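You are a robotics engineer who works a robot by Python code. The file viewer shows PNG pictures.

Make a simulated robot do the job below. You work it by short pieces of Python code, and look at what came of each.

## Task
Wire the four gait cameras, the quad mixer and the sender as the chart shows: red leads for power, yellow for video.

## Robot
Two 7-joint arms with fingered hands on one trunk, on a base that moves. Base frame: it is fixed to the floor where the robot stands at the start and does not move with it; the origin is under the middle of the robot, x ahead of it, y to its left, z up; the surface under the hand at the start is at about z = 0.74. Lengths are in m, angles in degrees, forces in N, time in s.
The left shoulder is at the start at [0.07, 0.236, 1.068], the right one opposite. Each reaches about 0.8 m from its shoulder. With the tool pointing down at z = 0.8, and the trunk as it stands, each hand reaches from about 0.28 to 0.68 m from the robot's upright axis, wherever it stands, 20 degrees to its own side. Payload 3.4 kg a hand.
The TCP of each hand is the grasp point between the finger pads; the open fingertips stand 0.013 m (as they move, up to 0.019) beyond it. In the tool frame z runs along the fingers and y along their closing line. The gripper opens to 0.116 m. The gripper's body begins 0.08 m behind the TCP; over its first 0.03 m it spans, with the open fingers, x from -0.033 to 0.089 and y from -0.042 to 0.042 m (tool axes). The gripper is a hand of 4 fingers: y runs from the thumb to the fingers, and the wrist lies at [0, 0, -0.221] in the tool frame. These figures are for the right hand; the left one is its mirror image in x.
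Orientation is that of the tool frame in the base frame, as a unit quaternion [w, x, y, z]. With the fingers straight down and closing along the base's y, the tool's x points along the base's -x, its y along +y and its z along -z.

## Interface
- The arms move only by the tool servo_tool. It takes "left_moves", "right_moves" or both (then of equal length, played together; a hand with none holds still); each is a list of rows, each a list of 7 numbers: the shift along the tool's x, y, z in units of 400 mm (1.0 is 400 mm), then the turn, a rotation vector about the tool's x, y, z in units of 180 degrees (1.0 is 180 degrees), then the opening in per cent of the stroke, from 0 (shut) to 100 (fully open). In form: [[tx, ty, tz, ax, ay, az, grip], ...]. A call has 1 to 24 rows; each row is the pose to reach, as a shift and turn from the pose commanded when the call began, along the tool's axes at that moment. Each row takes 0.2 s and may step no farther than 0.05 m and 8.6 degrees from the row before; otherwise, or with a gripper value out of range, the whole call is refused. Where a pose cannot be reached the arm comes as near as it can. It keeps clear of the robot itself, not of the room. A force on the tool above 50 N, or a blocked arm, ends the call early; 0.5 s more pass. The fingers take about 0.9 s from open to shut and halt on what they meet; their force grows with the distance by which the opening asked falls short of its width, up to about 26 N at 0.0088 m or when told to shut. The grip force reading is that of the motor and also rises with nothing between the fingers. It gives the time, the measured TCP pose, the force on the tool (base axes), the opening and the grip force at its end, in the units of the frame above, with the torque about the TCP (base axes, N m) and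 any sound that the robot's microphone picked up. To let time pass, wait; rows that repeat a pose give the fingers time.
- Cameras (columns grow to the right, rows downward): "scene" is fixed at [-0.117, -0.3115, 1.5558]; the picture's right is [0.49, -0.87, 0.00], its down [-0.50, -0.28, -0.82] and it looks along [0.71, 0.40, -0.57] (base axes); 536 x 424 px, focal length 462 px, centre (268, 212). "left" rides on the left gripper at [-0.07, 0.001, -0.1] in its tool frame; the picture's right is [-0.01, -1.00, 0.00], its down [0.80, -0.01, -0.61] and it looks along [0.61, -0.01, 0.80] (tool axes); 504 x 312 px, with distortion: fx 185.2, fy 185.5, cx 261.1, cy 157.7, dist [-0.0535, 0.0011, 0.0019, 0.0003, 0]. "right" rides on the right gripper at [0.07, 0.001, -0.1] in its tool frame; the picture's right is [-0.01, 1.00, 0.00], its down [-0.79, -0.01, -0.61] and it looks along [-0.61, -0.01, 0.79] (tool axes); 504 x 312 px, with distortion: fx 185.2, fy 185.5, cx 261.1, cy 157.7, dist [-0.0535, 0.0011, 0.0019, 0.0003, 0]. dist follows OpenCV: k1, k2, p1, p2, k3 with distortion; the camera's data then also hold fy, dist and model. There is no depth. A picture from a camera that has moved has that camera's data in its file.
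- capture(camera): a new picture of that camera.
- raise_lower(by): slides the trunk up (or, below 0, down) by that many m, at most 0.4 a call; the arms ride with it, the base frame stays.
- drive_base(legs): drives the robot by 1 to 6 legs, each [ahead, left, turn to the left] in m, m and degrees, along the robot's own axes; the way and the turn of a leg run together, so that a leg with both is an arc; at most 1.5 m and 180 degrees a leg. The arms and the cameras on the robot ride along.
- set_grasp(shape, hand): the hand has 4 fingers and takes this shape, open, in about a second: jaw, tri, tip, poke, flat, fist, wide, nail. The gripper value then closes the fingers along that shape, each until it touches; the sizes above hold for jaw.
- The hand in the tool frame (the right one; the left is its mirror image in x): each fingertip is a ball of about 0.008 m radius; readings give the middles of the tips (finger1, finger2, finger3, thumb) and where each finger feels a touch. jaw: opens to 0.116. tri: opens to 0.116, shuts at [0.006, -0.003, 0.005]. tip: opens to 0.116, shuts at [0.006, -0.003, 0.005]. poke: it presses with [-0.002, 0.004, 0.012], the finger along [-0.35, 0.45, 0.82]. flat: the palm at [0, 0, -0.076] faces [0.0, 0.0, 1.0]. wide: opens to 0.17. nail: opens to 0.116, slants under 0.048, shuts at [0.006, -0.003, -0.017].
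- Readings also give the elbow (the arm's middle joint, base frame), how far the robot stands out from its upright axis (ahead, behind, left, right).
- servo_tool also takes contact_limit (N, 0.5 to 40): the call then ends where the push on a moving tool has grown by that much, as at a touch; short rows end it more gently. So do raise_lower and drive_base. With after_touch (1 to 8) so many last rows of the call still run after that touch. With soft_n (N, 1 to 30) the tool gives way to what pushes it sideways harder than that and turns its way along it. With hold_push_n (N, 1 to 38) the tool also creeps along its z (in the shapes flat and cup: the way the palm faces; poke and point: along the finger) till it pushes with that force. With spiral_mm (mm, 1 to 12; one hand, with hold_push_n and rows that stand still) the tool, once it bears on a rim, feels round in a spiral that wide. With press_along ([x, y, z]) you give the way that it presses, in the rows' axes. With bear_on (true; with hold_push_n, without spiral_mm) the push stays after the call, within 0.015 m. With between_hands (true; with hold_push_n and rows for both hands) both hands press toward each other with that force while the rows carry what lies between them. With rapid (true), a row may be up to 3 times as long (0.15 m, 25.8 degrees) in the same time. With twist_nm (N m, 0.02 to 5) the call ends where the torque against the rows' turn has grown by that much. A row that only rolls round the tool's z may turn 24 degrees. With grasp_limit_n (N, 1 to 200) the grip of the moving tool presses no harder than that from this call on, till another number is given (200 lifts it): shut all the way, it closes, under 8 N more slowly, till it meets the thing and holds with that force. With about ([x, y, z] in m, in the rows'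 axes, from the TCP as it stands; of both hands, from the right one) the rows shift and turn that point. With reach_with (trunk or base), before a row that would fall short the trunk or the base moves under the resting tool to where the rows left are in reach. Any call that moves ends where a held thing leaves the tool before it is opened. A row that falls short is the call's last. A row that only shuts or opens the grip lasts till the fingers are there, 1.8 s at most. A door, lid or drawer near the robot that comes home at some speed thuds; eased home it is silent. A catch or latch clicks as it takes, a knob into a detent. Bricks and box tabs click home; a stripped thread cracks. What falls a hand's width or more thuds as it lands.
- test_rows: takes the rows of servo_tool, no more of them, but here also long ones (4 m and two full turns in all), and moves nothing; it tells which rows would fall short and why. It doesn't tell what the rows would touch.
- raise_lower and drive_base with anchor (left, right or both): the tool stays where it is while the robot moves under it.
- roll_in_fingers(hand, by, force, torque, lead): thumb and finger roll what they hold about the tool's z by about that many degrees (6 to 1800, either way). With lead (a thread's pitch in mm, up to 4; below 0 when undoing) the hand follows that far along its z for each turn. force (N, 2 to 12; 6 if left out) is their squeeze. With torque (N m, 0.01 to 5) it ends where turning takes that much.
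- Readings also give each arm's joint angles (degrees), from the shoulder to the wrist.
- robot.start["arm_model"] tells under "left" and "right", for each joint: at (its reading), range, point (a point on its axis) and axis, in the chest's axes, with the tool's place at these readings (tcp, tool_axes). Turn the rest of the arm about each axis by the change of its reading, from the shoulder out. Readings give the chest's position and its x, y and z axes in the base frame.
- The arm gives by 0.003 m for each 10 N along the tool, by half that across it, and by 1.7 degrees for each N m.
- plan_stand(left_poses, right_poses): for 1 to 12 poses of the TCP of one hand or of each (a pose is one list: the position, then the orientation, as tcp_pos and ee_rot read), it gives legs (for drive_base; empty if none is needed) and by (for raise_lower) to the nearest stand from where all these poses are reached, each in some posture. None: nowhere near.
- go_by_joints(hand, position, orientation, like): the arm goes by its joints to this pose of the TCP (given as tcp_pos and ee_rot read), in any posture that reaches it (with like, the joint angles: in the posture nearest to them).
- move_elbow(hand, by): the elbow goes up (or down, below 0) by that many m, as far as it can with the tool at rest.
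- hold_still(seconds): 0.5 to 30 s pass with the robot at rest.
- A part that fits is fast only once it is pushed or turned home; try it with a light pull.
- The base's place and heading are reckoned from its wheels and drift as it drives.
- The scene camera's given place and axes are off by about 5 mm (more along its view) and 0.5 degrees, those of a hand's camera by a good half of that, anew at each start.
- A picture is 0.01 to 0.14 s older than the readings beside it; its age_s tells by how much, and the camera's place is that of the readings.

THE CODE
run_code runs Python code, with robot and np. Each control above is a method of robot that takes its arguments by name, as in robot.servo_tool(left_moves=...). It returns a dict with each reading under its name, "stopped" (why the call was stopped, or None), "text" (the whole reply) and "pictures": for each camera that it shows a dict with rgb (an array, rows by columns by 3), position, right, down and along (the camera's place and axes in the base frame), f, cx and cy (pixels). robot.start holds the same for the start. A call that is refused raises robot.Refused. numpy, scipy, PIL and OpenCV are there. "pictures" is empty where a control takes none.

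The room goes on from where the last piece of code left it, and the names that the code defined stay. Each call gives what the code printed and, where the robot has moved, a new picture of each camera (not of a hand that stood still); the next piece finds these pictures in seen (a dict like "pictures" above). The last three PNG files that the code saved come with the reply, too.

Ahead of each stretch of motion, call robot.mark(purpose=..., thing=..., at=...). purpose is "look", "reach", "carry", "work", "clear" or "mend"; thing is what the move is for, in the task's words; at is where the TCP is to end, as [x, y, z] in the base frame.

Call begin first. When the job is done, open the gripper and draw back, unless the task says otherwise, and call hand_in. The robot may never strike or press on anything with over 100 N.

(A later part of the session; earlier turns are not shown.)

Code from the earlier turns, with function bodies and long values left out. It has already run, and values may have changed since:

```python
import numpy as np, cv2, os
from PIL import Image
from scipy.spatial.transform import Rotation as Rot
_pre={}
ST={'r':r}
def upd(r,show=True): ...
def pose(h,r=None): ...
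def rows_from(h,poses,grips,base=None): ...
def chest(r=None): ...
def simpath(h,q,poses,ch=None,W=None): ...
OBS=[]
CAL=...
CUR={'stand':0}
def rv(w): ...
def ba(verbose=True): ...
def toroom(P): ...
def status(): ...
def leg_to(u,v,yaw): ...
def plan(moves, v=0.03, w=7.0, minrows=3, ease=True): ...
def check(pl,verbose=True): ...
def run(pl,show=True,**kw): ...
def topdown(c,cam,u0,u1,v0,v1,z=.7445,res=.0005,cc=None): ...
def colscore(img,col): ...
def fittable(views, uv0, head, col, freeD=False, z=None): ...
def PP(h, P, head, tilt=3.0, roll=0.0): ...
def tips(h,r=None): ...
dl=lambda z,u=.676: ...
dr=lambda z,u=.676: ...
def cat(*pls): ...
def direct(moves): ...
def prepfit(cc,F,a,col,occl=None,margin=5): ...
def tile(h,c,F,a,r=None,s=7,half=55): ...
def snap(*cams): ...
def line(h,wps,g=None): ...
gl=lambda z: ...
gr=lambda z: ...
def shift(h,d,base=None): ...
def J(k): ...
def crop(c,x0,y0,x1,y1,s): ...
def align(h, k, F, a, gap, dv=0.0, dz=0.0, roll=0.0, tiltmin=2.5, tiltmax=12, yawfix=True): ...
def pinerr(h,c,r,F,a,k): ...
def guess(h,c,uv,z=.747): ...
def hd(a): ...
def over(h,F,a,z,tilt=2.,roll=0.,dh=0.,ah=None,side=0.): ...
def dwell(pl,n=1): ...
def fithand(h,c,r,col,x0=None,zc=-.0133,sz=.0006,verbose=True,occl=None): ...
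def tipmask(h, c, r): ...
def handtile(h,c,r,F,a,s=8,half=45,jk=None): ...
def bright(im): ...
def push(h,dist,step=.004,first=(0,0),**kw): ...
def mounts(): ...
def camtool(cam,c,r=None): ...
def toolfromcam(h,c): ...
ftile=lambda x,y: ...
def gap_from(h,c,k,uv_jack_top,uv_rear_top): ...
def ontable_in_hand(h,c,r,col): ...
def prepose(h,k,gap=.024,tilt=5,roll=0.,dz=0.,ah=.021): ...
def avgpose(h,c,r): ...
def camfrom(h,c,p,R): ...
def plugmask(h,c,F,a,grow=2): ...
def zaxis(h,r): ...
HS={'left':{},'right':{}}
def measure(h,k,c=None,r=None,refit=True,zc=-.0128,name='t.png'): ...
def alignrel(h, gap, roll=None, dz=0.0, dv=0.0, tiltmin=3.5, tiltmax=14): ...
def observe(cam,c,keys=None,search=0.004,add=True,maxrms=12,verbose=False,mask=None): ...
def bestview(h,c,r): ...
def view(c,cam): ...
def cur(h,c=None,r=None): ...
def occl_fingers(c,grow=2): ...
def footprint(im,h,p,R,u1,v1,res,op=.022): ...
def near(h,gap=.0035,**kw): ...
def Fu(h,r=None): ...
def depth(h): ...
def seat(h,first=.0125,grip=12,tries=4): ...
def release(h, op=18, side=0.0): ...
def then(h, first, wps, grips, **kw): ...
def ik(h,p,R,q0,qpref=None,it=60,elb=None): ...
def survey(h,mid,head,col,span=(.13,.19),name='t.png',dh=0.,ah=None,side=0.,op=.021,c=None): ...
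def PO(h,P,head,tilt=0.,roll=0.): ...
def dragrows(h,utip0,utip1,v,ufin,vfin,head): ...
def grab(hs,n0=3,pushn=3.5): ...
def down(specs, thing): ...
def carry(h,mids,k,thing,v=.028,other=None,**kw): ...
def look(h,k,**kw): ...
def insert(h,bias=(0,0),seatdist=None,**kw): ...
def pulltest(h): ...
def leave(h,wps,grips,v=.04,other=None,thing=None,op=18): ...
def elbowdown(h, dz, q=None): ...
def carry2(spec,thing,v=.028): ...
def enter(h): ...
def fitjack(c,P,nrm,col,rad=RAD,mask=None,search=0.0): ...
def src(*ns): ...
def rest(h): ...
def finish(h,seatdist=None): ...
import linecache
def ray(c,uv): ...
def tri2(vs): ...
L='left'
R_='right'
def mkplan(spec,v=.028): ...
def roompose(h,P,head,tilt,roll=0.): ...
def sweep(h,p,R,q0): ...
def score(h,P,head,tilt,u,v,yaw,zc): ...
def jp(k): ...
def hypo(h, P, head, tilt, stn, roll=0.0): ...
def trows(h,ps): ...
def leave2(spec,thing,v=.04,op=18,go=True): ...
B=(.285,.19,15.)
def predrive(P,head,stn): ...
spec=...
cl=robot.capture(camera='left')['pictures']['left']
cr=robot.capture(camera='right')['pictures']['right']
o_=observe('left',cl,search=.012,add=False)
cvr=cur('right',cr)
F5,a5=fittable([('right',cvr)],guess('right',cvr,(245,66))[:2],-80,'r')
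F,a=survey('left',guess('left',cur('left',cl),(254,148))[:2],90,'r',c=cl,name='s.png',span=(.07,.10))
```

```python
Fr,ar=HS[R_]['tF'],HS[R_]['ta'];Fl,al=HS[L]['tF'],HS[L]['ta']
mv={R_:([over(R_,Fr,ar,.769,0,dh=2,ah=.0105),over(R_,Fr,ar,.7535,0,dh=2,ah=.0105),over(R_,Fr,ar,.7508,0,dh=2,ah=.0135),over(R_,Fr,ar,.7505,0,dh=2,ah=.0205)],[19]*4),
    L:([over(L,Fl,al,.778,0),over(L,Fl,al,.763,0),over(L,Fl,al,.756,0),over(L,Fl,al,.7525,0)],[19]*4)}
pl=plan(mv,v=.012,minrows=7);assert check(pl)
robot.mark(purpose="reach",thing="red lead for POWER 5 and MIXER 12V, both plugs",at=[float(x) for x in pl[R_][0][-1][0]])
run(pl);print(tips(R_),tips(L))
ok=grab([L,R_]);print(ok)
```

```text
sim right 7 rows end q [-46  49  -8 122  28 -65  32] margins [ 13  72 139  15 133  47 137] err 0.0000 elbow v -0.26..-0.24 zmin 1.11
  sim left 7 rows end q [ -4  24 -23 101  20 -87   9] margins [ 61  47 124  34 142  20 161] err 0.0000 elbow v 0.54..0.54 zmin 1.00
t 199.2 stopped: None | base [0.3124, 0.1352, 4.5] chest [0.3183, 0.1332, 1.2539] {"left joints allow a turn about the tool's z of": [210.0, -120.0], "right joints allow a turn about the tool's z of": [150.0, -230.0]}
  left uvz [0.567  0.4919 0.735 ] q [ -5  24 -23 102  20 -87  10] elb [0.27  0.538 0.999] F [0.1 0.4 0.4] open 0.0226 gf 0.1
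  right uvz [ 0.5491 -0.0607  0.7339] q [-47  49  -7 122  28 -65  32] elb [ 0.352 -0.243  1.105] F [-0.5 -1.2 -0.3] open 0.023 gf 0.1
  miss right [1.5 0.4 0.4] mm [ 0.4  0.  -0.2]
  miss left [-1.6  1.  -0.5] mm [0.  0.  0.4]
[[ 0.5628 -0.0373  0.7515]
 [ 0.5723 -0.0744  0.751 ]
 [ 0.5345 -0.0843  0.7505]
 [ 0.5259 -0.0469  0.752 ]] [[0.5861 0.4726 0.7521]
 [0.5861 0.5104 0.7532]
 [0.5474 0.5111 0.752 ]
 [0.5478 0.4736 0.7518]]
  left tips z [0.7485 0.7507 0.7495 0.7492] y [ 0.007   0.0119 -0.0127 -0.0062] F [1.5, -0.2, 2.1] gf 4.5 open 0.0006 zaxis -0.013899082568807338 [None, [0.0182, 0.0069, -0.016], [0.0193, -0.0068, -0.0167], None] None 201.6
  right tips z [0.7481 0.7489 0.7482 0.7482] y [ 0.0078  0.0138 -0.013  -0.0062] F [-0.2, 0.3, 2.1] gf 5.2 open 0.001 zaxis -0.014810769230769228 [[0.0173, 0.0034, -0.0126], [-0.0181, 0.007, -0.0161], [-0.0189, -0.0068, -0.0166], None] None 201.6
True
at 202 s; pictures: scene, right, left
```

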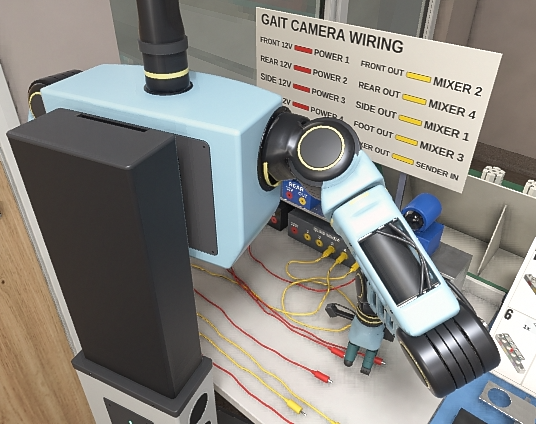

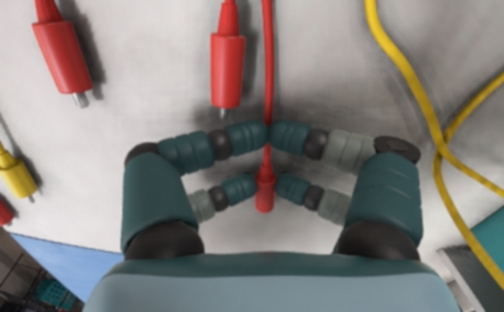

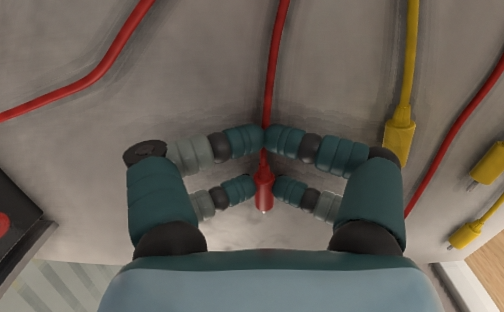

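```python
mids=[PP(L,(0.578,0.475,0.795),72,0),PP(L,(0.615,0.412,0.81),36,2,2),PP(L,(0.678,0.375,0.797),4,4,4)]
carry(L,mids,'P5','red lead',roll=4)
```

```text
sim left 18 rows end q [ 29  12 -56  77  25 -84 -56] margins [ 61  35  91  35 139  17 116] err 0.0000 elbow v 0.51..0.55 zmin 1.00
t 206.0 stopped: None | base [0.3124, 0.1352, 4.5] chest [0.3189, 0.1329, 1.2539] {'left_touch': [None, [0.0177, 0.0061, -0.0163], [0.0185, -0.007, -0.0157], None], 'right_touch': [[0.0168, 0.0034, -0.0126], [-0.0182, 0.0073, -0.0157], [-0.0191, -0.0074, -0.0165], None], "left joints allow a turn about the tool's z of": [130.0, -140.0]}
  left uvz [0.696  0.3706 0.7541] q [ 29  13 -57  78  25 -84 -56] elb [0.42  0.508 1.025] F [ 0.   0.4 -0.1] open 0.0005 gf 5.3
  right uvz [ 0.5486 -0.0607  0.7309] q [-46  48  -8 122  28 -64  31] elb [ 0.356 -0.241  1.106] F [-0.1  1.2  1.9] open 0.001 gf 4.8
  miss left [-0.3 -1.4 -1.7] mm [ 0.1 -0.2 -0.3]
at 206 s; pictures: scene, left
```

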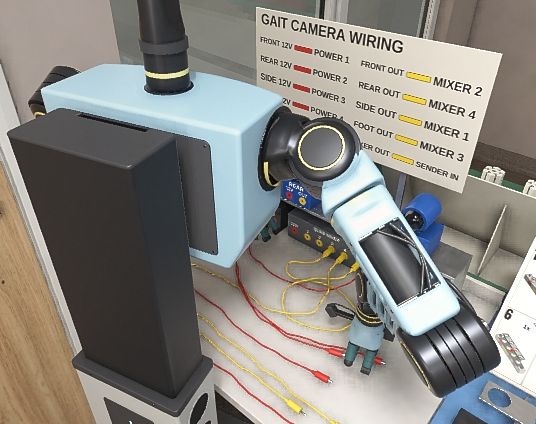

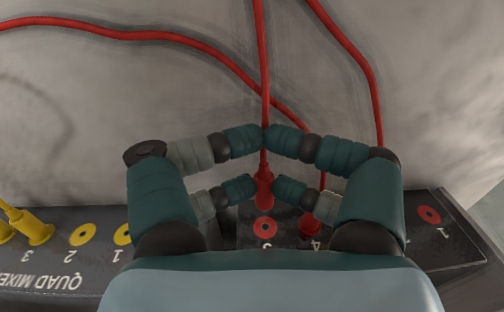

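```python
d=look(L,'P5');print(CAL['stand'],[o_['k'] for o_ in OBS[-6:]])
```

```text
in hand left ahead 21.1 y -1.2 z -14.2 yaw -2.0 pitch(down) 2.9 grow 0.01 rms 0.075 touch [[0.0177, 0.0061, -0.0163], [0.0185, -0.007, -0.0157]]
  axis z from touch -0.01338
  ring d [0.5 0.1] amp 87 rms 0.3 rad 0.0110 n 38 | pin-jack mm [-25.1  -0.8  -0.8] axis yaw 2.0 up 1.4
{1: array([-0.0036, -0.0052, -0.0073]), 2: array([-0.0025, -0.0028, -0.0033])} ['TO', 'P1', 'P2', 'P1', 'P5', 'M2']
at 206 s; pictures: t.png
```

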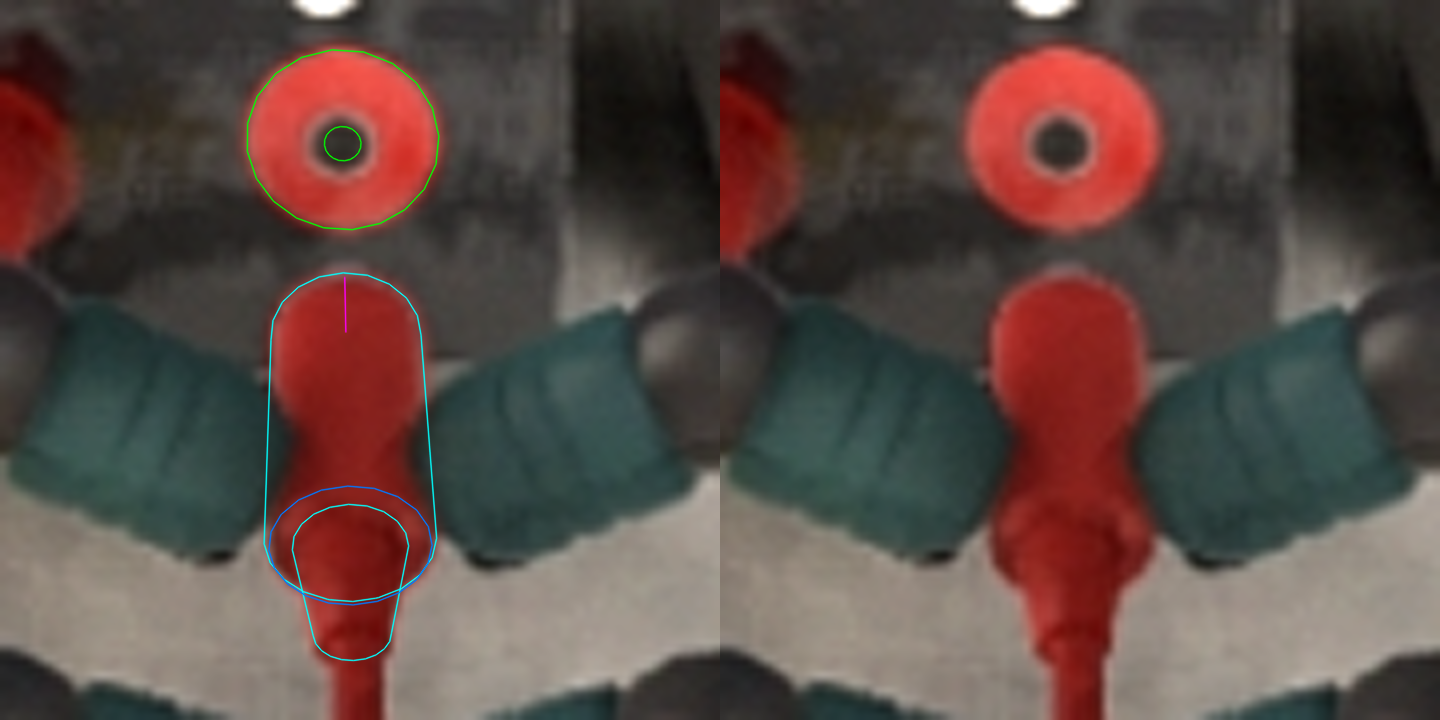

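```python
ok=insert('left',bias=(.0003,0));print(ok);status()
```

```text
ring d [1.1 1.2] amp 41 rms 0.1 rad 0.0107 n 28 | pin-jack mm [-3.5  0.6 -0.4] axis yaw 0.0 up 0.4
  enter: depth 4.1 F [-6.5  0.2 -0.9] gf 5.1  None
  went [ 8.3 -0.1 -0.5] F [-11.8   0.1   1.5] M [-0.06, -0.17, -0.03] gf 11.5 |  {'left_touch': [None, [0.0174, 0.0057, -0.0164], [0.0186, -0.006, -0.0164], None], 'right_touch': [None, [-0.0183, 0.0075, -0.016], [-0.0192, -0.0068, -0.0176], None], 'heard': 'snap'}
  seat: depth 12.4
  pull 6.2 mm -> 1.6 N None
  pull 7.0 mm -> 4.5 N None
True
t 211.8 stopped: None | base [0.3125, 0.1352, 4.5] chest [0.32, 0.1329, 1.2545] {'left_touch': [None, [0.0181, 0.0055, -0.0154], [0.0194, -0.0062, -0.0172], None], 'right_touch': [[0.0173, 0.0027, -0.0122], [-0.0174, 0.0067, -0.016], [-0.0196, -0.0081, -0.0166], None], "left joints allow a turn about the tool's z of": [120.0, -140.0]}
  left uvz [0.7306 0.372  0.7582] q [ 35   8 -56  67  27 -82 -62] elb [0.453 0.495 1.033] F [ 4.5  0.6 -0.4] open 0.0001 gf 12.0
  right uvz [ 0.5521 -0.0625  0.7317] q [-46  48  -7 122  28 -64  31] elb [ 0.355 -0.243  1.105] F [-0.6  0.3  2. ] open 0.001 gf 5.2
at 212 s; pictures: scene, left, a.png
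```

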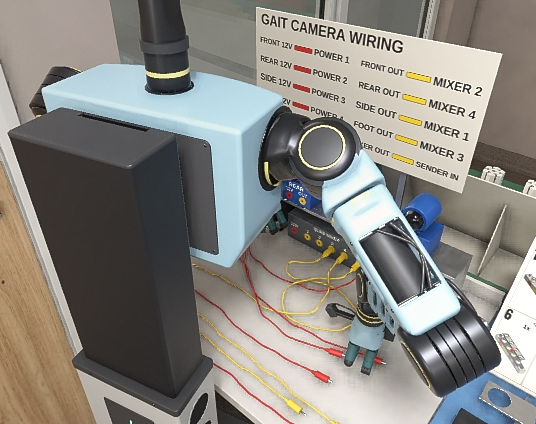

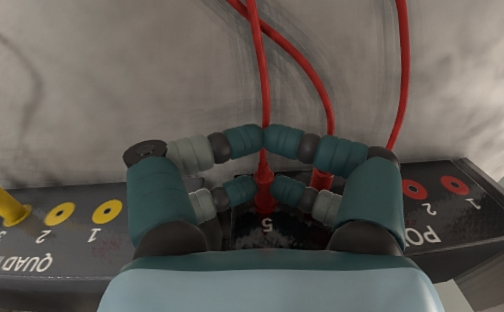

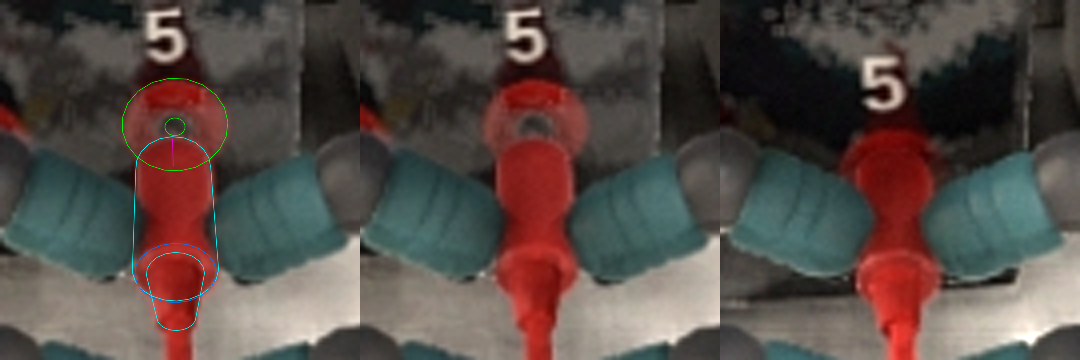

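```python
wl=[PP(L,(.715,.378,.815),5,3,2),PP(L,(.62,.45,.83),42,1),PP(L,(.50,.545,.81),82,0),PP(L,(.447,.575,.787),92,0)]
wr=[shift(R_,(0,0,.014)),PP(R_,(0.558,-0.04,0.80),-58,0),PP(R_,(0.572,0.07,0.83),-26,2),PP(R_,(0.61,0.215,0.828),-4,3),PP(R_,(0.678,0.288,0.798),0,4),prepose(R_,'M12',tilt=4,dz=-.002)]
pL=then(L,release(L,18),wl,[20]*4,v=.04)
pR=dwell(plan({R_:line(R_,wr)},v=.028))
print(len(pL[L][0]),len(pR[R_][0]))
n_=len(pR[R_][0]);pL=dwell(pL,n_-len(pL[L][0])) if len(pL[L][0])<n_ else pL
pl={**pL,**pR};print(check(pl))
for i in range(0,n_,2):print(i,np.round(toroom(pl[L][0][i][0]),3),np.round(toroom(pl[R_][0][i][0]),3))
print(robot.test_rows(left_moves=rows_from(L,*pl[L]),right_moves=rows_from(R_,*pl[R_]))['text'] if n_<=24 else 'long')
```

```text
19 22
  sim left 22 rows end q [-34  41  -4 122  31 -80  10] margins [ 32  30  91  22 133  17 110] err 0.0000 elbow v 0.49..0.59 zmin 1.01
  sim right 22 rows end q [ 26   2 -54  73  19 -86 -25] margins [ 17  25  91   8 135  14 140] err 0.0000 elbow v -0.26..0.03 zmin 0.99
True
0 [0.732 0.372 0.759] [ 0.552 -0.062  0.745]
2 [0.731 0.371 0.766] [ 0.549 -0.038  0.775]
4 [0.711 0.373 0.789] [ 0.547 -0.003  0.793]
6 [0.67  0.39  0.804] [0.55  0.037 0.807]
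8 [0.639 0.412 0.811] [0.556 0.08  0.812]
10 [0.607 0.437 0.813] [0.564 0.129 0.812]
12 [0.573 0.464 0.81 ] [0.577 0.18  0.811]
14 [0.538 0.495 0.803] [0.596 0.224 0.809]
16 [0.495 0.528 0.792] [0.627 0.266 0.797]
18 [0.448 0.556 0.77 ] [0.665 0.289 0.777]
20 [0.448 0.556 0.77 ] [0.696 0.296 0.755]
every row is in reach
left fingertips at the last pose, as now bent (base frame): [[0.548, 0.445, 0.785], [0.558, 0.482, 0.786], [0.535, 0.486, 0.786], [0.535, 0.447, 0.785]]
right fingertips at the last pose, as now bent (base frame): [[0.722, 0.176, 0.768], [0.76, 0.174, 0.771], [0.755, 0.148, 0.772], [0.719, 0.162, 0.768]]
at 212 s; pictures: scene
```

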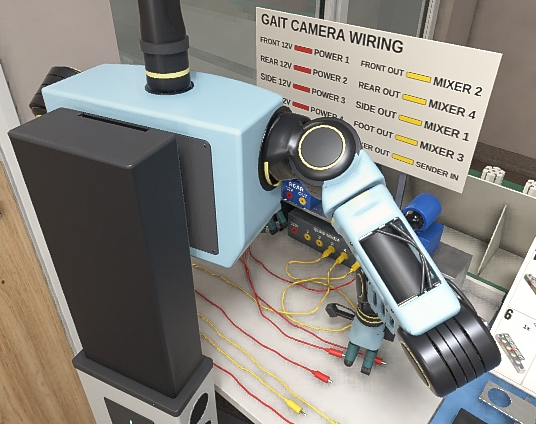

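```python
def elbs(pl,h,q=None):
    Q=simpath(h,q if q is not None else ST['r'][h+'_joint angles'],pl[h][0]);return np.round([toroom(x[2]) for x in Q],3)
print(elbs(pl,L)[::2])
wr[2]=PP(R_,(0.585,0.075,0.83),-26,2);wr[3]=PP(R_,(0.625,0.215,0.828),-4,3);wr[4]=PP(R_,(0.682,0.288,0.798),0,4)
pR=dwell(plan({R_:line(R_,wr)},v=.028));n_=len(pR[R_][0]);print(n_)
pL=then(L,release(L,18),wl,[20]*4,v=.04,minrows=n_-5);pL=dwell(pL,n_-len(pL[L][0]));pl={**pL,**pR};print(check(pl))
```

```text
[[0.452 0.49  1.04 ]
 [0.451 0.493 1.04 ]
 [0.434 0.51  1.034]
 [0.397 0.533 1.022]
 [0.363 0.548 1.016]
 [0.327 0.561 1.014]
 [0.287 0.572 1.017]
 [0.245 0.58  1.027]
 [0.197 0.586 1.045]
 [0.154 0.583 1.068]
 [0.154 0.583 1.068]]
21
  sim left 21 rows end q [-34  41  -4 122  31 -80  10] margins [ 32  30  91  22 133  17 110] err 0.0000 elbow v 0.49..0.59 zmin 1.01
  sim right 21 rows end q [ 27   3 -55  73  20 -86 -24] margins [ 17  26  91   8 135  14 140] err 0.0000 elbow v -0.26..0.03 zmin 1.00
True
at 212 s; pictures: none, as the robot has not moved
```

```python
for dz in(-.01,-.02,-.03):
    q=elbowdown(L,dz);Q=simpath(L,q,pl[L][0]+[PP(L,(.447,.578,.749),92,0)]);e=np.array([toroom(x[2]) for x in Q]);qs=np.array([x[0] for x in Q]);rg=_pre[L][5]
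    print(dz,np.round(q),np.round(e[-2],3),np.round(e[-1],3),e[:,1].max().round(3),np.round(qs[-1]),np.round(np.minimum(qs-rg[:,0],rg[:,1]-qs).min(0)))
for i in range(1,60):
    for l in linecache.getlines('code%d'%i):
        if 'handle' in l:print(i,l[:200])
print(ST['r']['stands out'])
```

```text
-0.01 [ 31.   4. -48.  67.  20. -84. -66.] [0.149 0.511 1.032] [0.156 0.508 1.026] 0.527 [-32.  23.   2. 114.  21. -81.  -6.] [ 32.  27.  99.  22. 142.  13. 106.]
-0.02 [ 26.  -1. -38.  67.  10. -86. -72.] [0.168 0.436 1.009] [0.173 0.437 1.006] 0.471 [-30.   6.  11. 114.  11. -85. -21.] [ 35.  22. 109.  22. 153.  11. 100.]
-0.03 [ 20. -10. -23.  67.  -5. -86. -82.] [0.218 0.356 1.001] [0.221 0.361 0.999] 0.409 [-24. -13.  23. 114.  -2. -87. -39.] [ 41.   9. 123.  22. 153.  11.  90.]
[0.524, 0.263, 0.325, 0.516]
at 212 s; pictures: none, as the robot has not moved
```

```python
ps,g=release(L,18);ps.append(wl[0]);g.append(20)
robot.mark(purpose="clear",thing="plug in POWER 5",at=[float(x) for x in ps[-1][0]])
run(direct({L:(ps,g)}),show=False)
upd(robot.move_elbow(hand='left',by=-0.006),False)
pR=dwell(plan({R_:line(R_,wr)},v=.028));n_=len(pR[R_][0])
pL=plan({L:(wl[1:],[20]*3)},v=.04,minrows=n_-4);pL=dwell(pL,n_-len(pL[L][0]));pl={**pL,**pR}
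e=elbs(pl,L);print(e[-1],e[:,1].max())
assert check(pl) and e[e[:,0]<.28,1].max()<.565
HS[R_]['roll']=0.
robot.mark(purpose="carry",thing="red lead to MIXER 12V",at=[float(x) for x in wr[-1][0]]);run(pl)
```

```text
[0.148 0.557 1.049] 0.564
  sim left 21 rows end q [-34  34  -1 122  28 -84   5] margins [ 32  38  98  21 136  15 120] err 0.0000 elbow v 0.52..0.56 zmin 1.00
  sim right 21 rows end q [ 27   3 -55  73  20 -86 -24] margins [ 17  26  91   8 134  14 140] err 0.0000 elbow v -0.26..0.03 zmin 1.00
t 219.1 stopped: None | base [0.3124, 0.1352, 4.5] chest [0.3178, 0.1359, 1.2536] {'right_touch': [None, [-0.0181, 0.007, -0.0168], [-0.0186, -0.0068, -0.0161], None], "left joints allow a turn about the tool's z of": [210.0, -120.0], "right joints allow a turn about the tool's z of": [70.0, -170.0]}
  left uvz [0.4495 0.5564 0.7694] q [-34  33   0 123  27 -84   4] elb [0.149 0.55  1.05 ] F [-0.2  0.4  0.3] open 0.0228 gf 0.1
  right uvz [0.6933 0.2969 0.7532] q [ 26   3 -55  73  19 -86 -24] elb [0.539 0.026 1.016] F [-0.7  0.2  0.3] open 0.0009 gf 4.7
  miss left [ 1.9  0.4 -0.6] mm [ 0.1  0.1 -0.1]
  miss right [-3.1  1.2 -2.3] mm [-0.3  0.1 -0.2]
at 219 s; pictures: scene, right, left
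```

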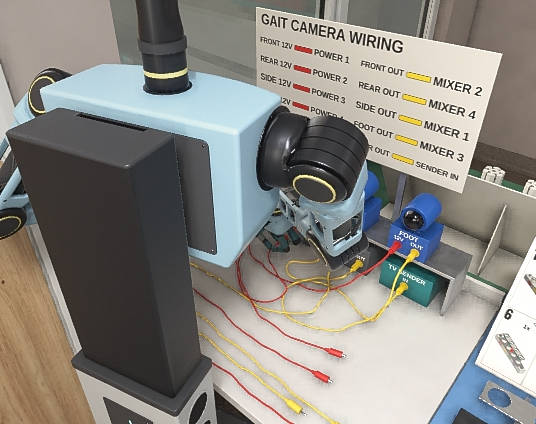

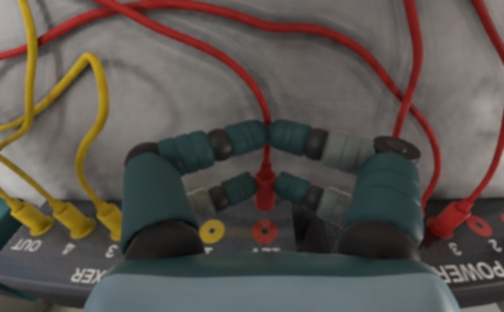

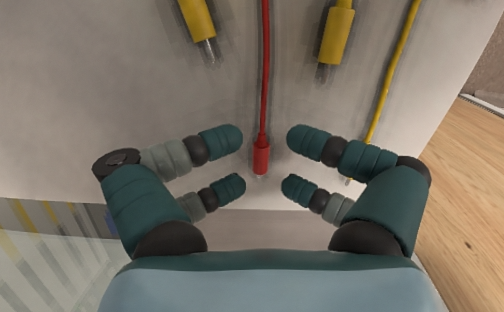

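```python
d=look(R_,'M12');print(CAL['stand'],[o_['k'] for o_ in OBS[-6:]])
```

```text
in hand right ahead 21.8 y 0.5 z -14.3 yaw -1.1 pitch(down) 3.5 grow -0.01 rms 0.051 touch [[-0.0181, 0.007, -0.0168], [-0.0186, -0.0068, -0.0161]]
  axis z from touch -0.015031308411214948
  ring d [0.4 0.1] amp 71 rms 0.3 rad 0.0110 n 41 | pin-jack mm [-26.1  -0.   -3.1] axis yaw -1.2 up 0.4
{1: array([-0.0034, -0.0052, -0.0072]), 2: array([-0.0021, -0.0032, -0.0023])} ['P2', 'P1', 'P5', 'M2', 'M12', 'M1']
at 219 s; pictures: t.png
```

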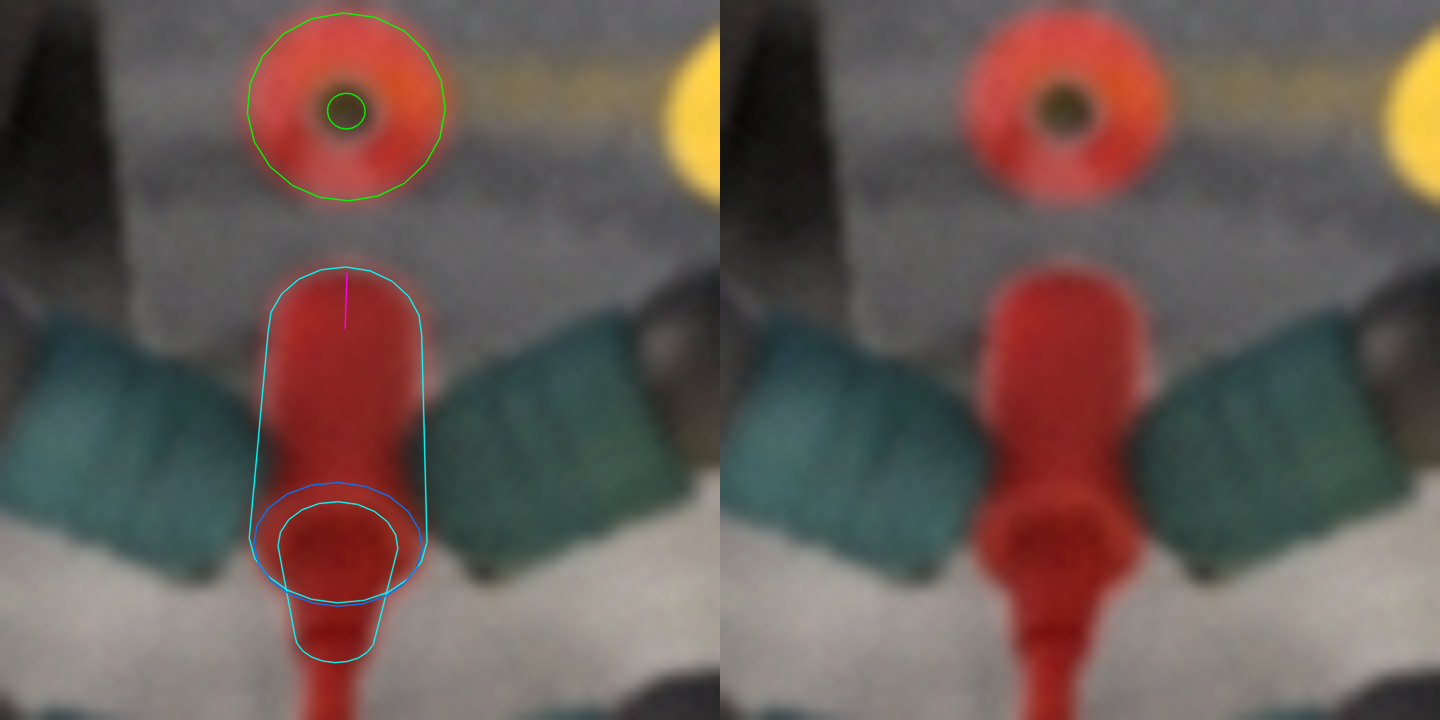

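```python
ok=insert('right');print(ok);status()
```

```text
ring d [-0.2 -0.1] amp 37 rms 0.2 rad 0.0108 n 29 | pin-jack mm [-2.9  0.  -0.7] axis yaw 0.2 up 0.0
  enter: depth 5.8 F [-5.7  0.4  0.1] gf 4.9  None
  went [ 6.2 -0.3  1. ] F [-9.2  0.   0.4] M [-0.03, -0.14, -0.01] gf 12.3 |  {'right_touch': [None, [-0.0187, 0.0065, -0.0171], [-0.019, -0.0068, -0.0164], None], 'heard': 'snap'}
  seat: depth 12.0
  pull 5.1 mm -> -1.1 N None
  pull 6.8 mm -> 4.4 N None
True
t 224.5 stopped: None | base [0.3125, 0.1352, 4.5] chest [0.3183, 0.1355, 1.2534] {'right_touch': [None, [-0.0176, 0.0066, -0.0172], [-0.0195, -0.0076, -0.0161], None], "right joints allow a turn about the tool's z of": [80.0, -160.0]}
  left uvz [0.449  0.5565 0.7703] q [-34  33   0 123  27 -84   4] elb [0.149 0.552 1.05 ] F [-0.2  0.8 -0.7] open 0.0228 gf 0.0
  right uvz [0.7304 0.298  0.7554] q [ 31   2 -53  66  22 -84 -30] elb [0.557 0.036 1.03 ] F [4.4 0.6 0.3] open 0.0 gf 11.8
at 224 s; pictures: scene, right, a.png
```

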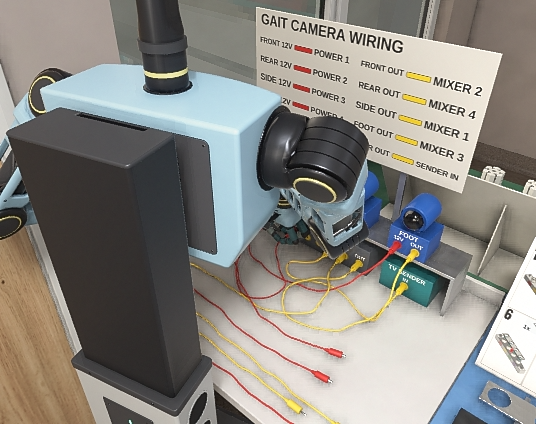

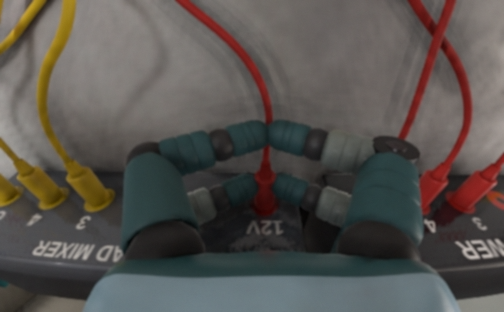

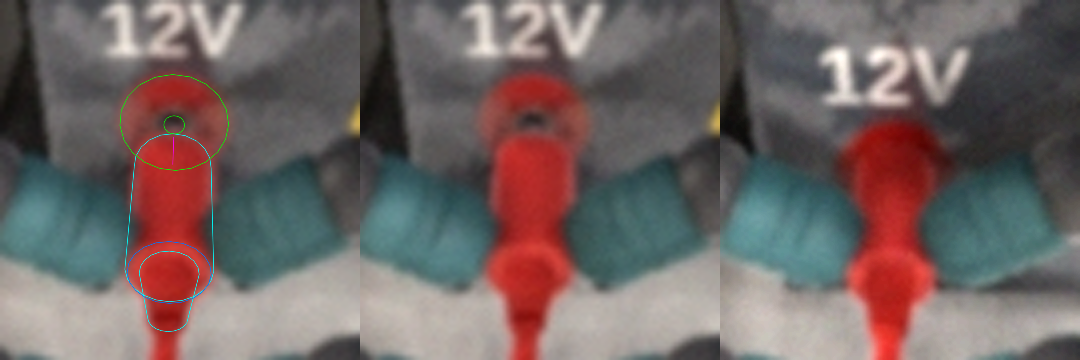

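```python
sc=seen['scene']
Image.fromarray(topdown(sc,'scene',0.30,0.80,-0.25,0.50,res=.0006)).save('t.png')
for px,hd_,col in [((336,353),-85,'r'),((322,377),-90,'r'),((295,406),-90,'y')]:
    g=guess('scene',sc,px);fittable([('scene',sc)],g[:2],hd_,col)
cvl=cur('left');Image.fromarray(topdown(cvl,'left',0.28,0.60,0.38,0.68,res=.0005)).save('s.png')
```

```text
plug mid (0.5127, -0.0188) head -72.6 grow 0.05 rms 0.074 []
  plug mid (0.4461, -0.0308) head -82.7 grow -0.07 rms 0.075 []
  plug mid (0.3586, -0.0297) head -90.3 grow 0.13 rms 0.063 []
at 224 s; pictures: t.png, s.png
```

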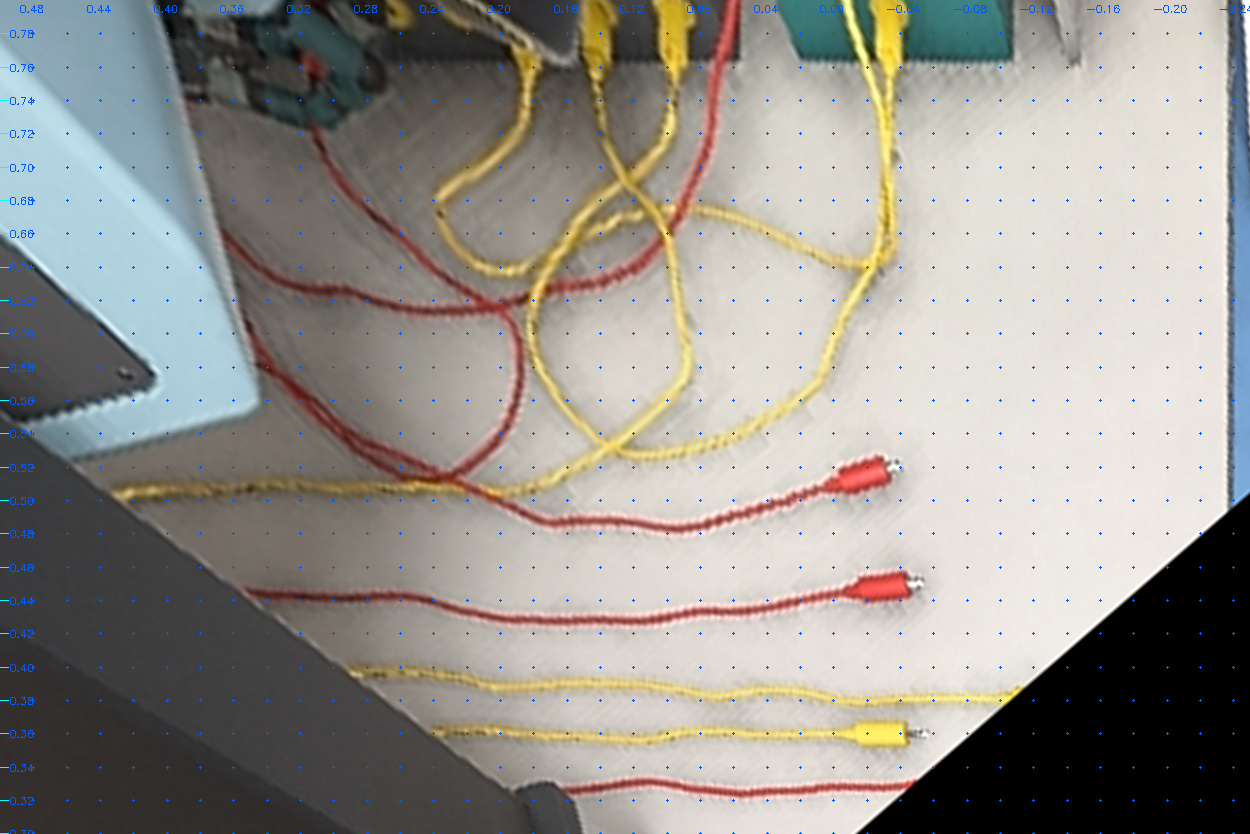

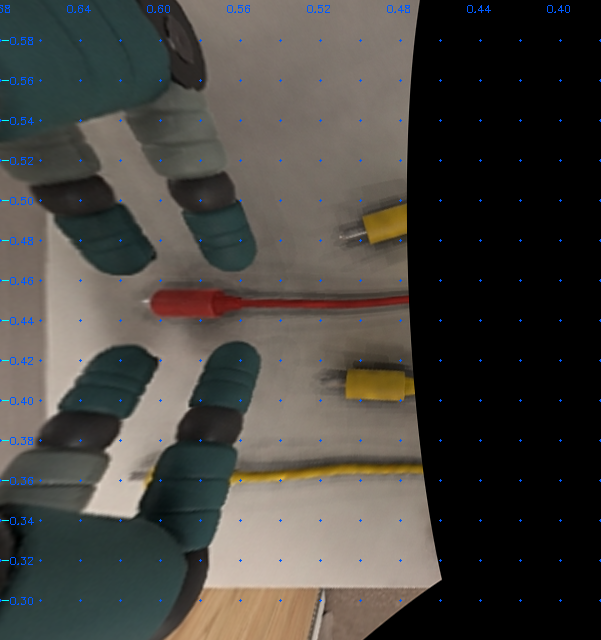

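```python
wr=[PP(R_,(.712,.29,.815),-2,3),PP(R_,(.625,.21,.83),-15,2),PP(R_,(.55,.085,.83),-48,1),PP(R_,(.47,-.005,.805),-77,0),PP(R_,(.448,-.023,.787),-83,0)]
pl=then(R_,release(R_,18),wr,[20]*5,v=.04)
def simz(pl,h,dzs,extra=[]):
    o,C=chest()
    for dz in dzs:
        ch=(o+np.array([0,0,dz]),C);Q=simpath(h,ST['r'][h+'_joint angles'],[pose(h)]*3+list(pl[h][0])+extra,ch);qs=np.array([x[0] for x in Q]);rg=_pre[h][5];e=np.array([toroom(x[2]) for x in Q])
        print(dz,np.round(qs[-1]),np.round(np.minimum(qs-rg[:,0],rg[:,1]-qs).min(0)),'err %.4f'%max(x[1] for x in Q),np.round(e[-1],3),'vmax %.3f'%e[:,1].max())
simz(pl,R_,(0,.03,.06),[PP(R_,(.448,-.023,.749),-83,0)])
print(robot.test_rows(right_moves=rows_from(R_,list(pl[R_][0])[1:]+[PP(R_,(.448,-.023,.749),-83,0)],[20]*len(pl[R_][0])))['text'])
```

```text
0 [-54.  41. -21. 129.   4. -65.  52.] [  7.  23.  94.   4. 142.  12. 119.] err 0.0022 [ 0.306 -0.227  1.108] vmax 0.042
0.03 [-50.  40. -24. 122.   4. -62.  52.] [ 11.  21.  94.  10. 143.  18. 119.] err 0.0000 [ 0.312 -0.219  1.123] vmax 0.053
0.06 [-46.  37. -27. 114.   4. -58.  51.] [ 15.  18.  93.  17. 143.  23. 119.] err 0.0000 [ 0.315 -0.208  1.139] vmax 0.069
every row is in reach
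right fingertips at the last pose, as now bent (base frame): [[0.445, -0.068, 0.75], [0.446, -0.107, 0.751], [0.423, -0.105, 0.751], [0.433, -0.068, 0.75]]
at 224 s; pictures: scene
```

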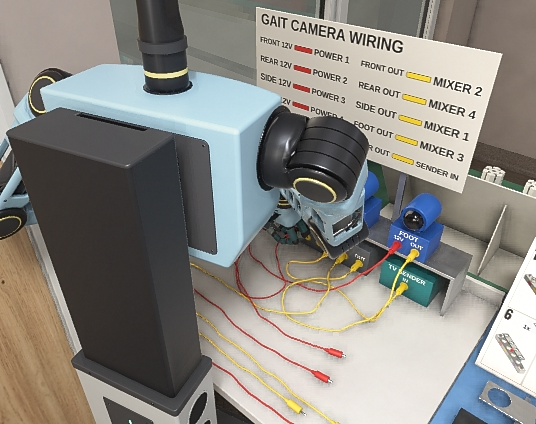

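```python
def seqsim(h,poses,dz,q=None):
    o,C=chest();ch=(o+np.array([0,0,dz]),C);q=np.array(q if q is not None else ST['r'][h+'_joint angles'],float);p0=pose(h);rg=_pre[h][5]
    for nm,P in poses:
        n_=14;rr=Rot.from_matrix(p0[1].T@P[1]).as_rotvec();ps=[(p0[0]+(P[0]-p0[0])*f,p0[1]@rv(rr*f)) for f in np.linspace(0,1,n_)]
        Q=simpath(h,q,ps,ch);qs=np.array([x[0] for x in Q]);e=np.array([toroom(x[2]) for x in Q]);q=qs[-1];p0=P
        if nm:print('  %-5s'%nm,np.round(q).astype(int),'min margin',np.round(np.minimum(qs-rg[:,0],rg[:,1]-qs).min(0)).astype(int),'err %.4f'%max(x[1] for x in Q),np.round(e[-1],2))
    return q
mid=PP(R_,(.56,.08,.82),-40,1)
for dz in(.05,.08):
    print(dz)
    seqsim(R_,[('',mid),('4r',PP(R_,(.448,-.023,.787),-83,0)),('',mid),('R12',PP(R_,jp('R12'),0,4)),('',mid),('3r',PP(R_,(.38,-.118,.787),-90,0)),('',mid),('M2',PP(R_,jp('M2'),0,4)),('',mid),('2r',PP(R_,(.358,-.024,.787),-90,0)),('',mid),('SO',PP(R_,jp('SO'),0,4)),('',mid),('1r',PP(R_,(.33,-.17,.787),-90,0))],dz)
    ml=PP(L,(.56,.48,.82),45,1)
    seqsim(L,[('',ml),('P2',PP(L,jp('P2'),0,4,-4)),('',ml),('3l',PP(L,(.41,.483,.787),90,0)),('',ml),('FO',PP(L,jp('FO'),0,4)),('',ml),('2l',PP(L,(.362,.578,.787),90,0)),('',ml),('M1',PP(L,jp('M1'),0,4))],dz)
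```

```text
0.05
  4r    [-52  41 -23 126   4 -64  53] min margin [ 14  59 107  17 151  29 119] err 0.0000 [ 0.31 -0.23  1.15]
  R12   [ 35   0 -53  71  23 -92 -26] min margin [ 49  23  94  21 141  18 146] err 0.0000 [0.57 0.05 1.09]
  3r    [-62  70 -33 124  -8 -43  95] min margin [  4  60 106  15 150  29  77] err 0.0000 [ 0.4  -0.29  1.23]
  M2    [ 28  17 -59  72  30 -74 -28] min margin [ 58  40  88  21 134  31 144] err 0.0000 [ 0.56 -0.04  1.07]
  2r    [-51  52 -44 125 -12 -59  85] min margin [ 15  66  97  16 145  32  87] err 0.0000 [ 0.34 -0.25  1.17]
  SO    [ 24  40 -50 105  40 -88 -27] min margin [ 59  63  96  21 124  27 145] err 0.0000 [ 0.56 -0.15  1.11]
  1r    [-62  77 -45 118 -29 -38 119] min margin [  4  67  96  14 135  32  53] err 0.0000 [ 0.42 -0.29  1.25]
  P2    [ 32  14 -42  53  36 -69 -84] min margin [ 61  37 105  34 128  27  88] err 0.0000 [0.43 0.53 1.09]
  3l    [-38  29 -16 121  11 -75  13] min margin [ 28  52 116  23 141  27 148] err 0.0000 [0.13 0.52 1.1 ]
  FO    [ 33  17 -45  80  32 -90 -68] min margin [ 61  40 102  34 132  23 104] err 0.0000 [0.43 0.54 1.09]
  2l    [-51  40   0 119  27 -63   5] min margin [ 15  55 115  25 137  28 149] err 0.0000 [0.1  0.57 1.15]
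  M1    [ 36 -16 -56  35  21 -67 -58] min margin [ 62   7  91  33 140  28 114] err 0.0000 [0.47 0.38 1.11]
0.08
  4r    [-48  39 -25 119   4 -60  52] min margin [ 18  58 105  24 152  34 120] err 0.0000 [ 0.31 -0.22  1.17]
  R12   [ 34  -1 -53  66  23 -87 -27] min margin [ 50  22  94  28 141  24 145] err 0.0000 [0.57 0.05 1.12]
  3r    [-62  60 -28 117  -5 -41  83] min margin [  4  59 104  22 151  34  89] err 0.0000 [ 0.36 -0.27  1.24]
  M2    [ 28  13 -59  64  28 -69 -30] min margin [ 57  36  88  28 136  36 142] err 0.0000 [ 0.56 -0.02  1.1 ]
  2r    [-51  46 -41 118 -12 -55  80] min margin [ 15  63  97  23 148  36  92] err 0.0000 [ 0.32 -0.24  1.19]
  SO    [ 22  38 -51 101  38 -84 -29] min margin [ 58  61  96  28 126  31 143] err 0.0000 [ 0.55 -0.14  1.13]
  1r    [-62  69 -40 111 -25 -33 110] min margin [  4  64  96  21 139  36  62] err 0.0000 [ 0.39 -0.28  1.26]
  P2    [ 34  10 -42  41  36 -62 -88] min margin [ 61  33 105  39 128  32  84] err 0.0000 [0.45 0.51 1.12]
  3l    [-36  27 -18 114  11 -71  12] min margin [ 30  50 115  30 143  32 147] err 0.0000 [0.14 0.52 1.12]
  FO    [ 32  15 -45  75  31 -85 -69] min margin [ 61  38 102  40 133  28 103] err 0.0000 [0.43 0.53 1.11]
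  2l    [-47  39  -4 112  26 -60   4] min margin [ 19  53 114  31 138  33 147] err 0.0000 [0.11 0.56 1.17]
  M1    [ 44 -19 -83  20  48 -54 -56] min margin [ 62   4  64  18 116  33 116] err 0.0089 [0.49 0.37 1.16]
at 224 s; pictures: none, as the robot has not moved
```

```python
ps,g=release(R_,18)
robot.mark(purpose="clear",thing="plug in MIXER 12V",at=[float(x) for x in ps[-1][0]+np.array([0,0,.045])])
run(direct({R_:(ps,g)}),show=False)
upd(robot.raise_lower(by=0.045,anchor='left'))
wr=[PP(R_,(.64,.215,.842),-13,2),PP(R_,(.555,.085,.832),-48,1),PP(R_,(.47,-.005,.805),-77,0),PP(R_,(.448,-.023,.787),-83,0)]
pl=plan({R_:(wr,[20]*4)},v=.04);assert check(pl)
robot.mark(purpose="reach",thing="red lead for REAR 12V, right plug",at=[float(x) for x in wr[-1][0]]);run(pl)
```

```text
t 227.2 stopped: None | base [0.3124, 0.1352, 4.5] chest [0.3185, 0.1355, 1.2984] {}
  left uvz [0.4493 0.5544 0.7706] q [-32  30  -4 114  24 -78   2] elb [0.159 0.539 1.084] F [-0.5  0.3  0.7] open 0.0228 gf 0.0
  right uvz [0.7236 0.2958 0.8246] q [ 30   3 -52  72  22 -88 -28] elb [0.558 0.029 1.072] F [ 0.1 -0.4  0. ] open 0.0224 gf 0.0
  sim right 15 rows end q [-53  41 -22 127   4 -64  52] margins [ 13  28  95  13 143  19 120] err 0.0000 elbow v -0.23..0.02 zmin 1.04
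t 230.9 stopped: None | base [0.3124, 0.1352, 4.5] chest [0.3177, 0.1345, 1.2987] {"right joints allow a turn about the tool's z of": [120.0, -270.0]}
  left uvz [0.4481 0.5533 0.7723] q [-31  30  -4 114  24 -78   2] elb [0.159 0.539 1.084] F [-0.4 -0.6 -0.1] open 0.0228 gf 0.0
  right uvz [ 0.4418 -0.0048  0.7712] q [-54  40 -22 127   3 -64  52] elb [ 0.306 -0.224  1.151] F [ 0.1  1.1 -0.7] open 0.0224 gf 0.1
  miss right [-3.9 -0.7  1.2] mm [-0.1 -0.1 -0. ]
at 231 s; pictures: scene, right
```

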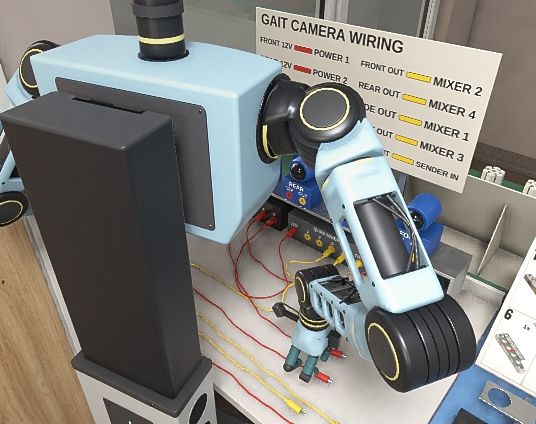

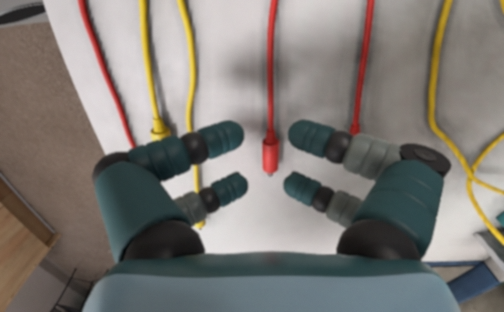

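```python
cr=robot.capture(camera='right')['pictures']['right'];cl=robot.capture(camera='left')['pictures']['left']
F,a=survey('right',guess('right',cur('right',cr),(270,156))[:2],-83,'r',c=cr,name='t.png',span=(.08,.11))
F,a=survey('left',guess('left',cur('left',cl),(261,158))[:2],90,'r',c=cl,name='s.png',span=(.08,.11))
```

```text
plug mid (0.4501, -0.0284) head -83.1 grow -0.18 rms 0.071 []
  plug mid (0.4486, 0.5809) head 89.7 grow -0.18 rms 0.064 []
at 231 s; pictures: t.png, s.png
```

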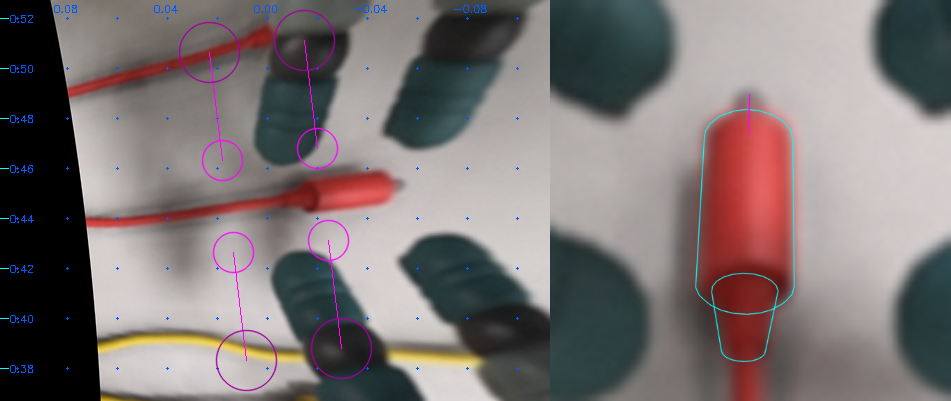

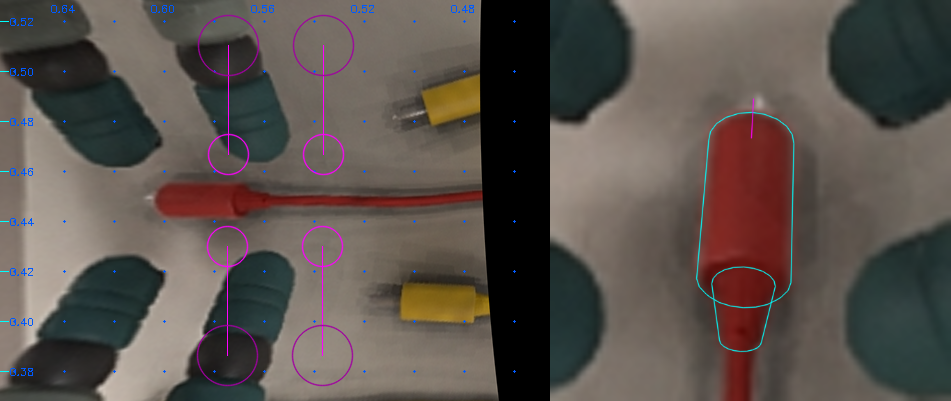

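```python
down({L:dict(op=19),R_:dict(op=19)},'red lead for POWER 2 and REAR 12V, both plugs')
ok=grab([L,R_]);print(ok)
spec={L:([shift(L,(0,-.002,.014)),PP(L,(0.485,0.545,0.80),84,0),PP(L,(0.555,0.505,0.822),58,1),PP(L,(0.62,0.493,0.815),25,2,-2),PP(L,(0.68,0.491,0.792),3,4,-4)],'P2',dict(roll=-4)),
      R_:([shift(R_,(0,.002,.014)),PP(R_,(0.485,0.01,0.805),-72,0),PP(R_,(0.555,0.09,0.84),-40,1),PP(R_,(0.62,0.21,0.868),-10,2),PP(R_,(0.68,0.305,0.88),0,4)],'R12',dict())}
pl=mkplan(spec);print(check(pl));e=elbs(pl,L);print(e[::3])
for i in range(0,len(pl[L][0]),3):print(i,np.round(toroom(pl[L][0][i][0]),3),np.round(toroom(pl[R_][0][i][0]),3))
```

```text
left tips z [0.7498 0.7512 0.7502 0.7502] y [ 0.0065  0.0131 -0.0131 -0.0068] F [-0.1, 0.3, 2.4] gf 4.5 open 0.0019 zaxis -0.015102542372881361 [None, [0.0189, 0.0074, -0.0165], [0.0188, -0.007, -0.017], [-0.0182, -0.0017, -0.0117]] None 235.2
  right tips z [0.7488 0.7496 0.7499 0.7491] y [ 0.0078  0.0126 -0.0127 -0.0065] F [-0.1, 0.2, 2.2] gf 4.9 open 0.0013 zaxis -0.014224137931034483 [None, [-0.0183, 0.0068, -0.017], [-0.0192, -0.0069, -0.0157], None] None 235.2
True
  sim left 20 rows end q [ 25  20 -41  66  36 -72 -80] margins [ 37  43 106  30 128  26  92] err 0.0000 elbow v 0.54..0.57 zmin 1.05
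  sim right 20 rows end q [ 30   0 -53  79  21 -96 -23] margins [ 16  23  91  14 143  14 122] err 0.0000 elbow v -0.22..0.04 zmin 1.04
True
[[0.165 0.538 1.075]
 [0.194 0.543 1.064]
 [0.234 0.551 1.056]
 [0.27  0.561 1.056]
 [0.303 0.57  1.06 ]
 [0.338 0.569 1.065]
 [0.394 0.544 1.071]]
0 [0.45  0.555 0.746] [ 0.448 -0.002  0.745]
3 [0.493 0.519 0.788] [0.489 0.038 0.795]
6 [0.532 0.493 0.803] [0.528 0.084 0.816]
9 [0.568 0.486 0.803] [0.565 0.144 0.835]
12 [0.604 0.485 0.797] [0.603 0.214 0.851]
15 [0.644 0.488 0.782] [0.643 0.288 0.86 ]
18 [0.697 0.49  0.755] [0.697 0.318 0.863]
at 235 s; pictures: scene, right, left
```

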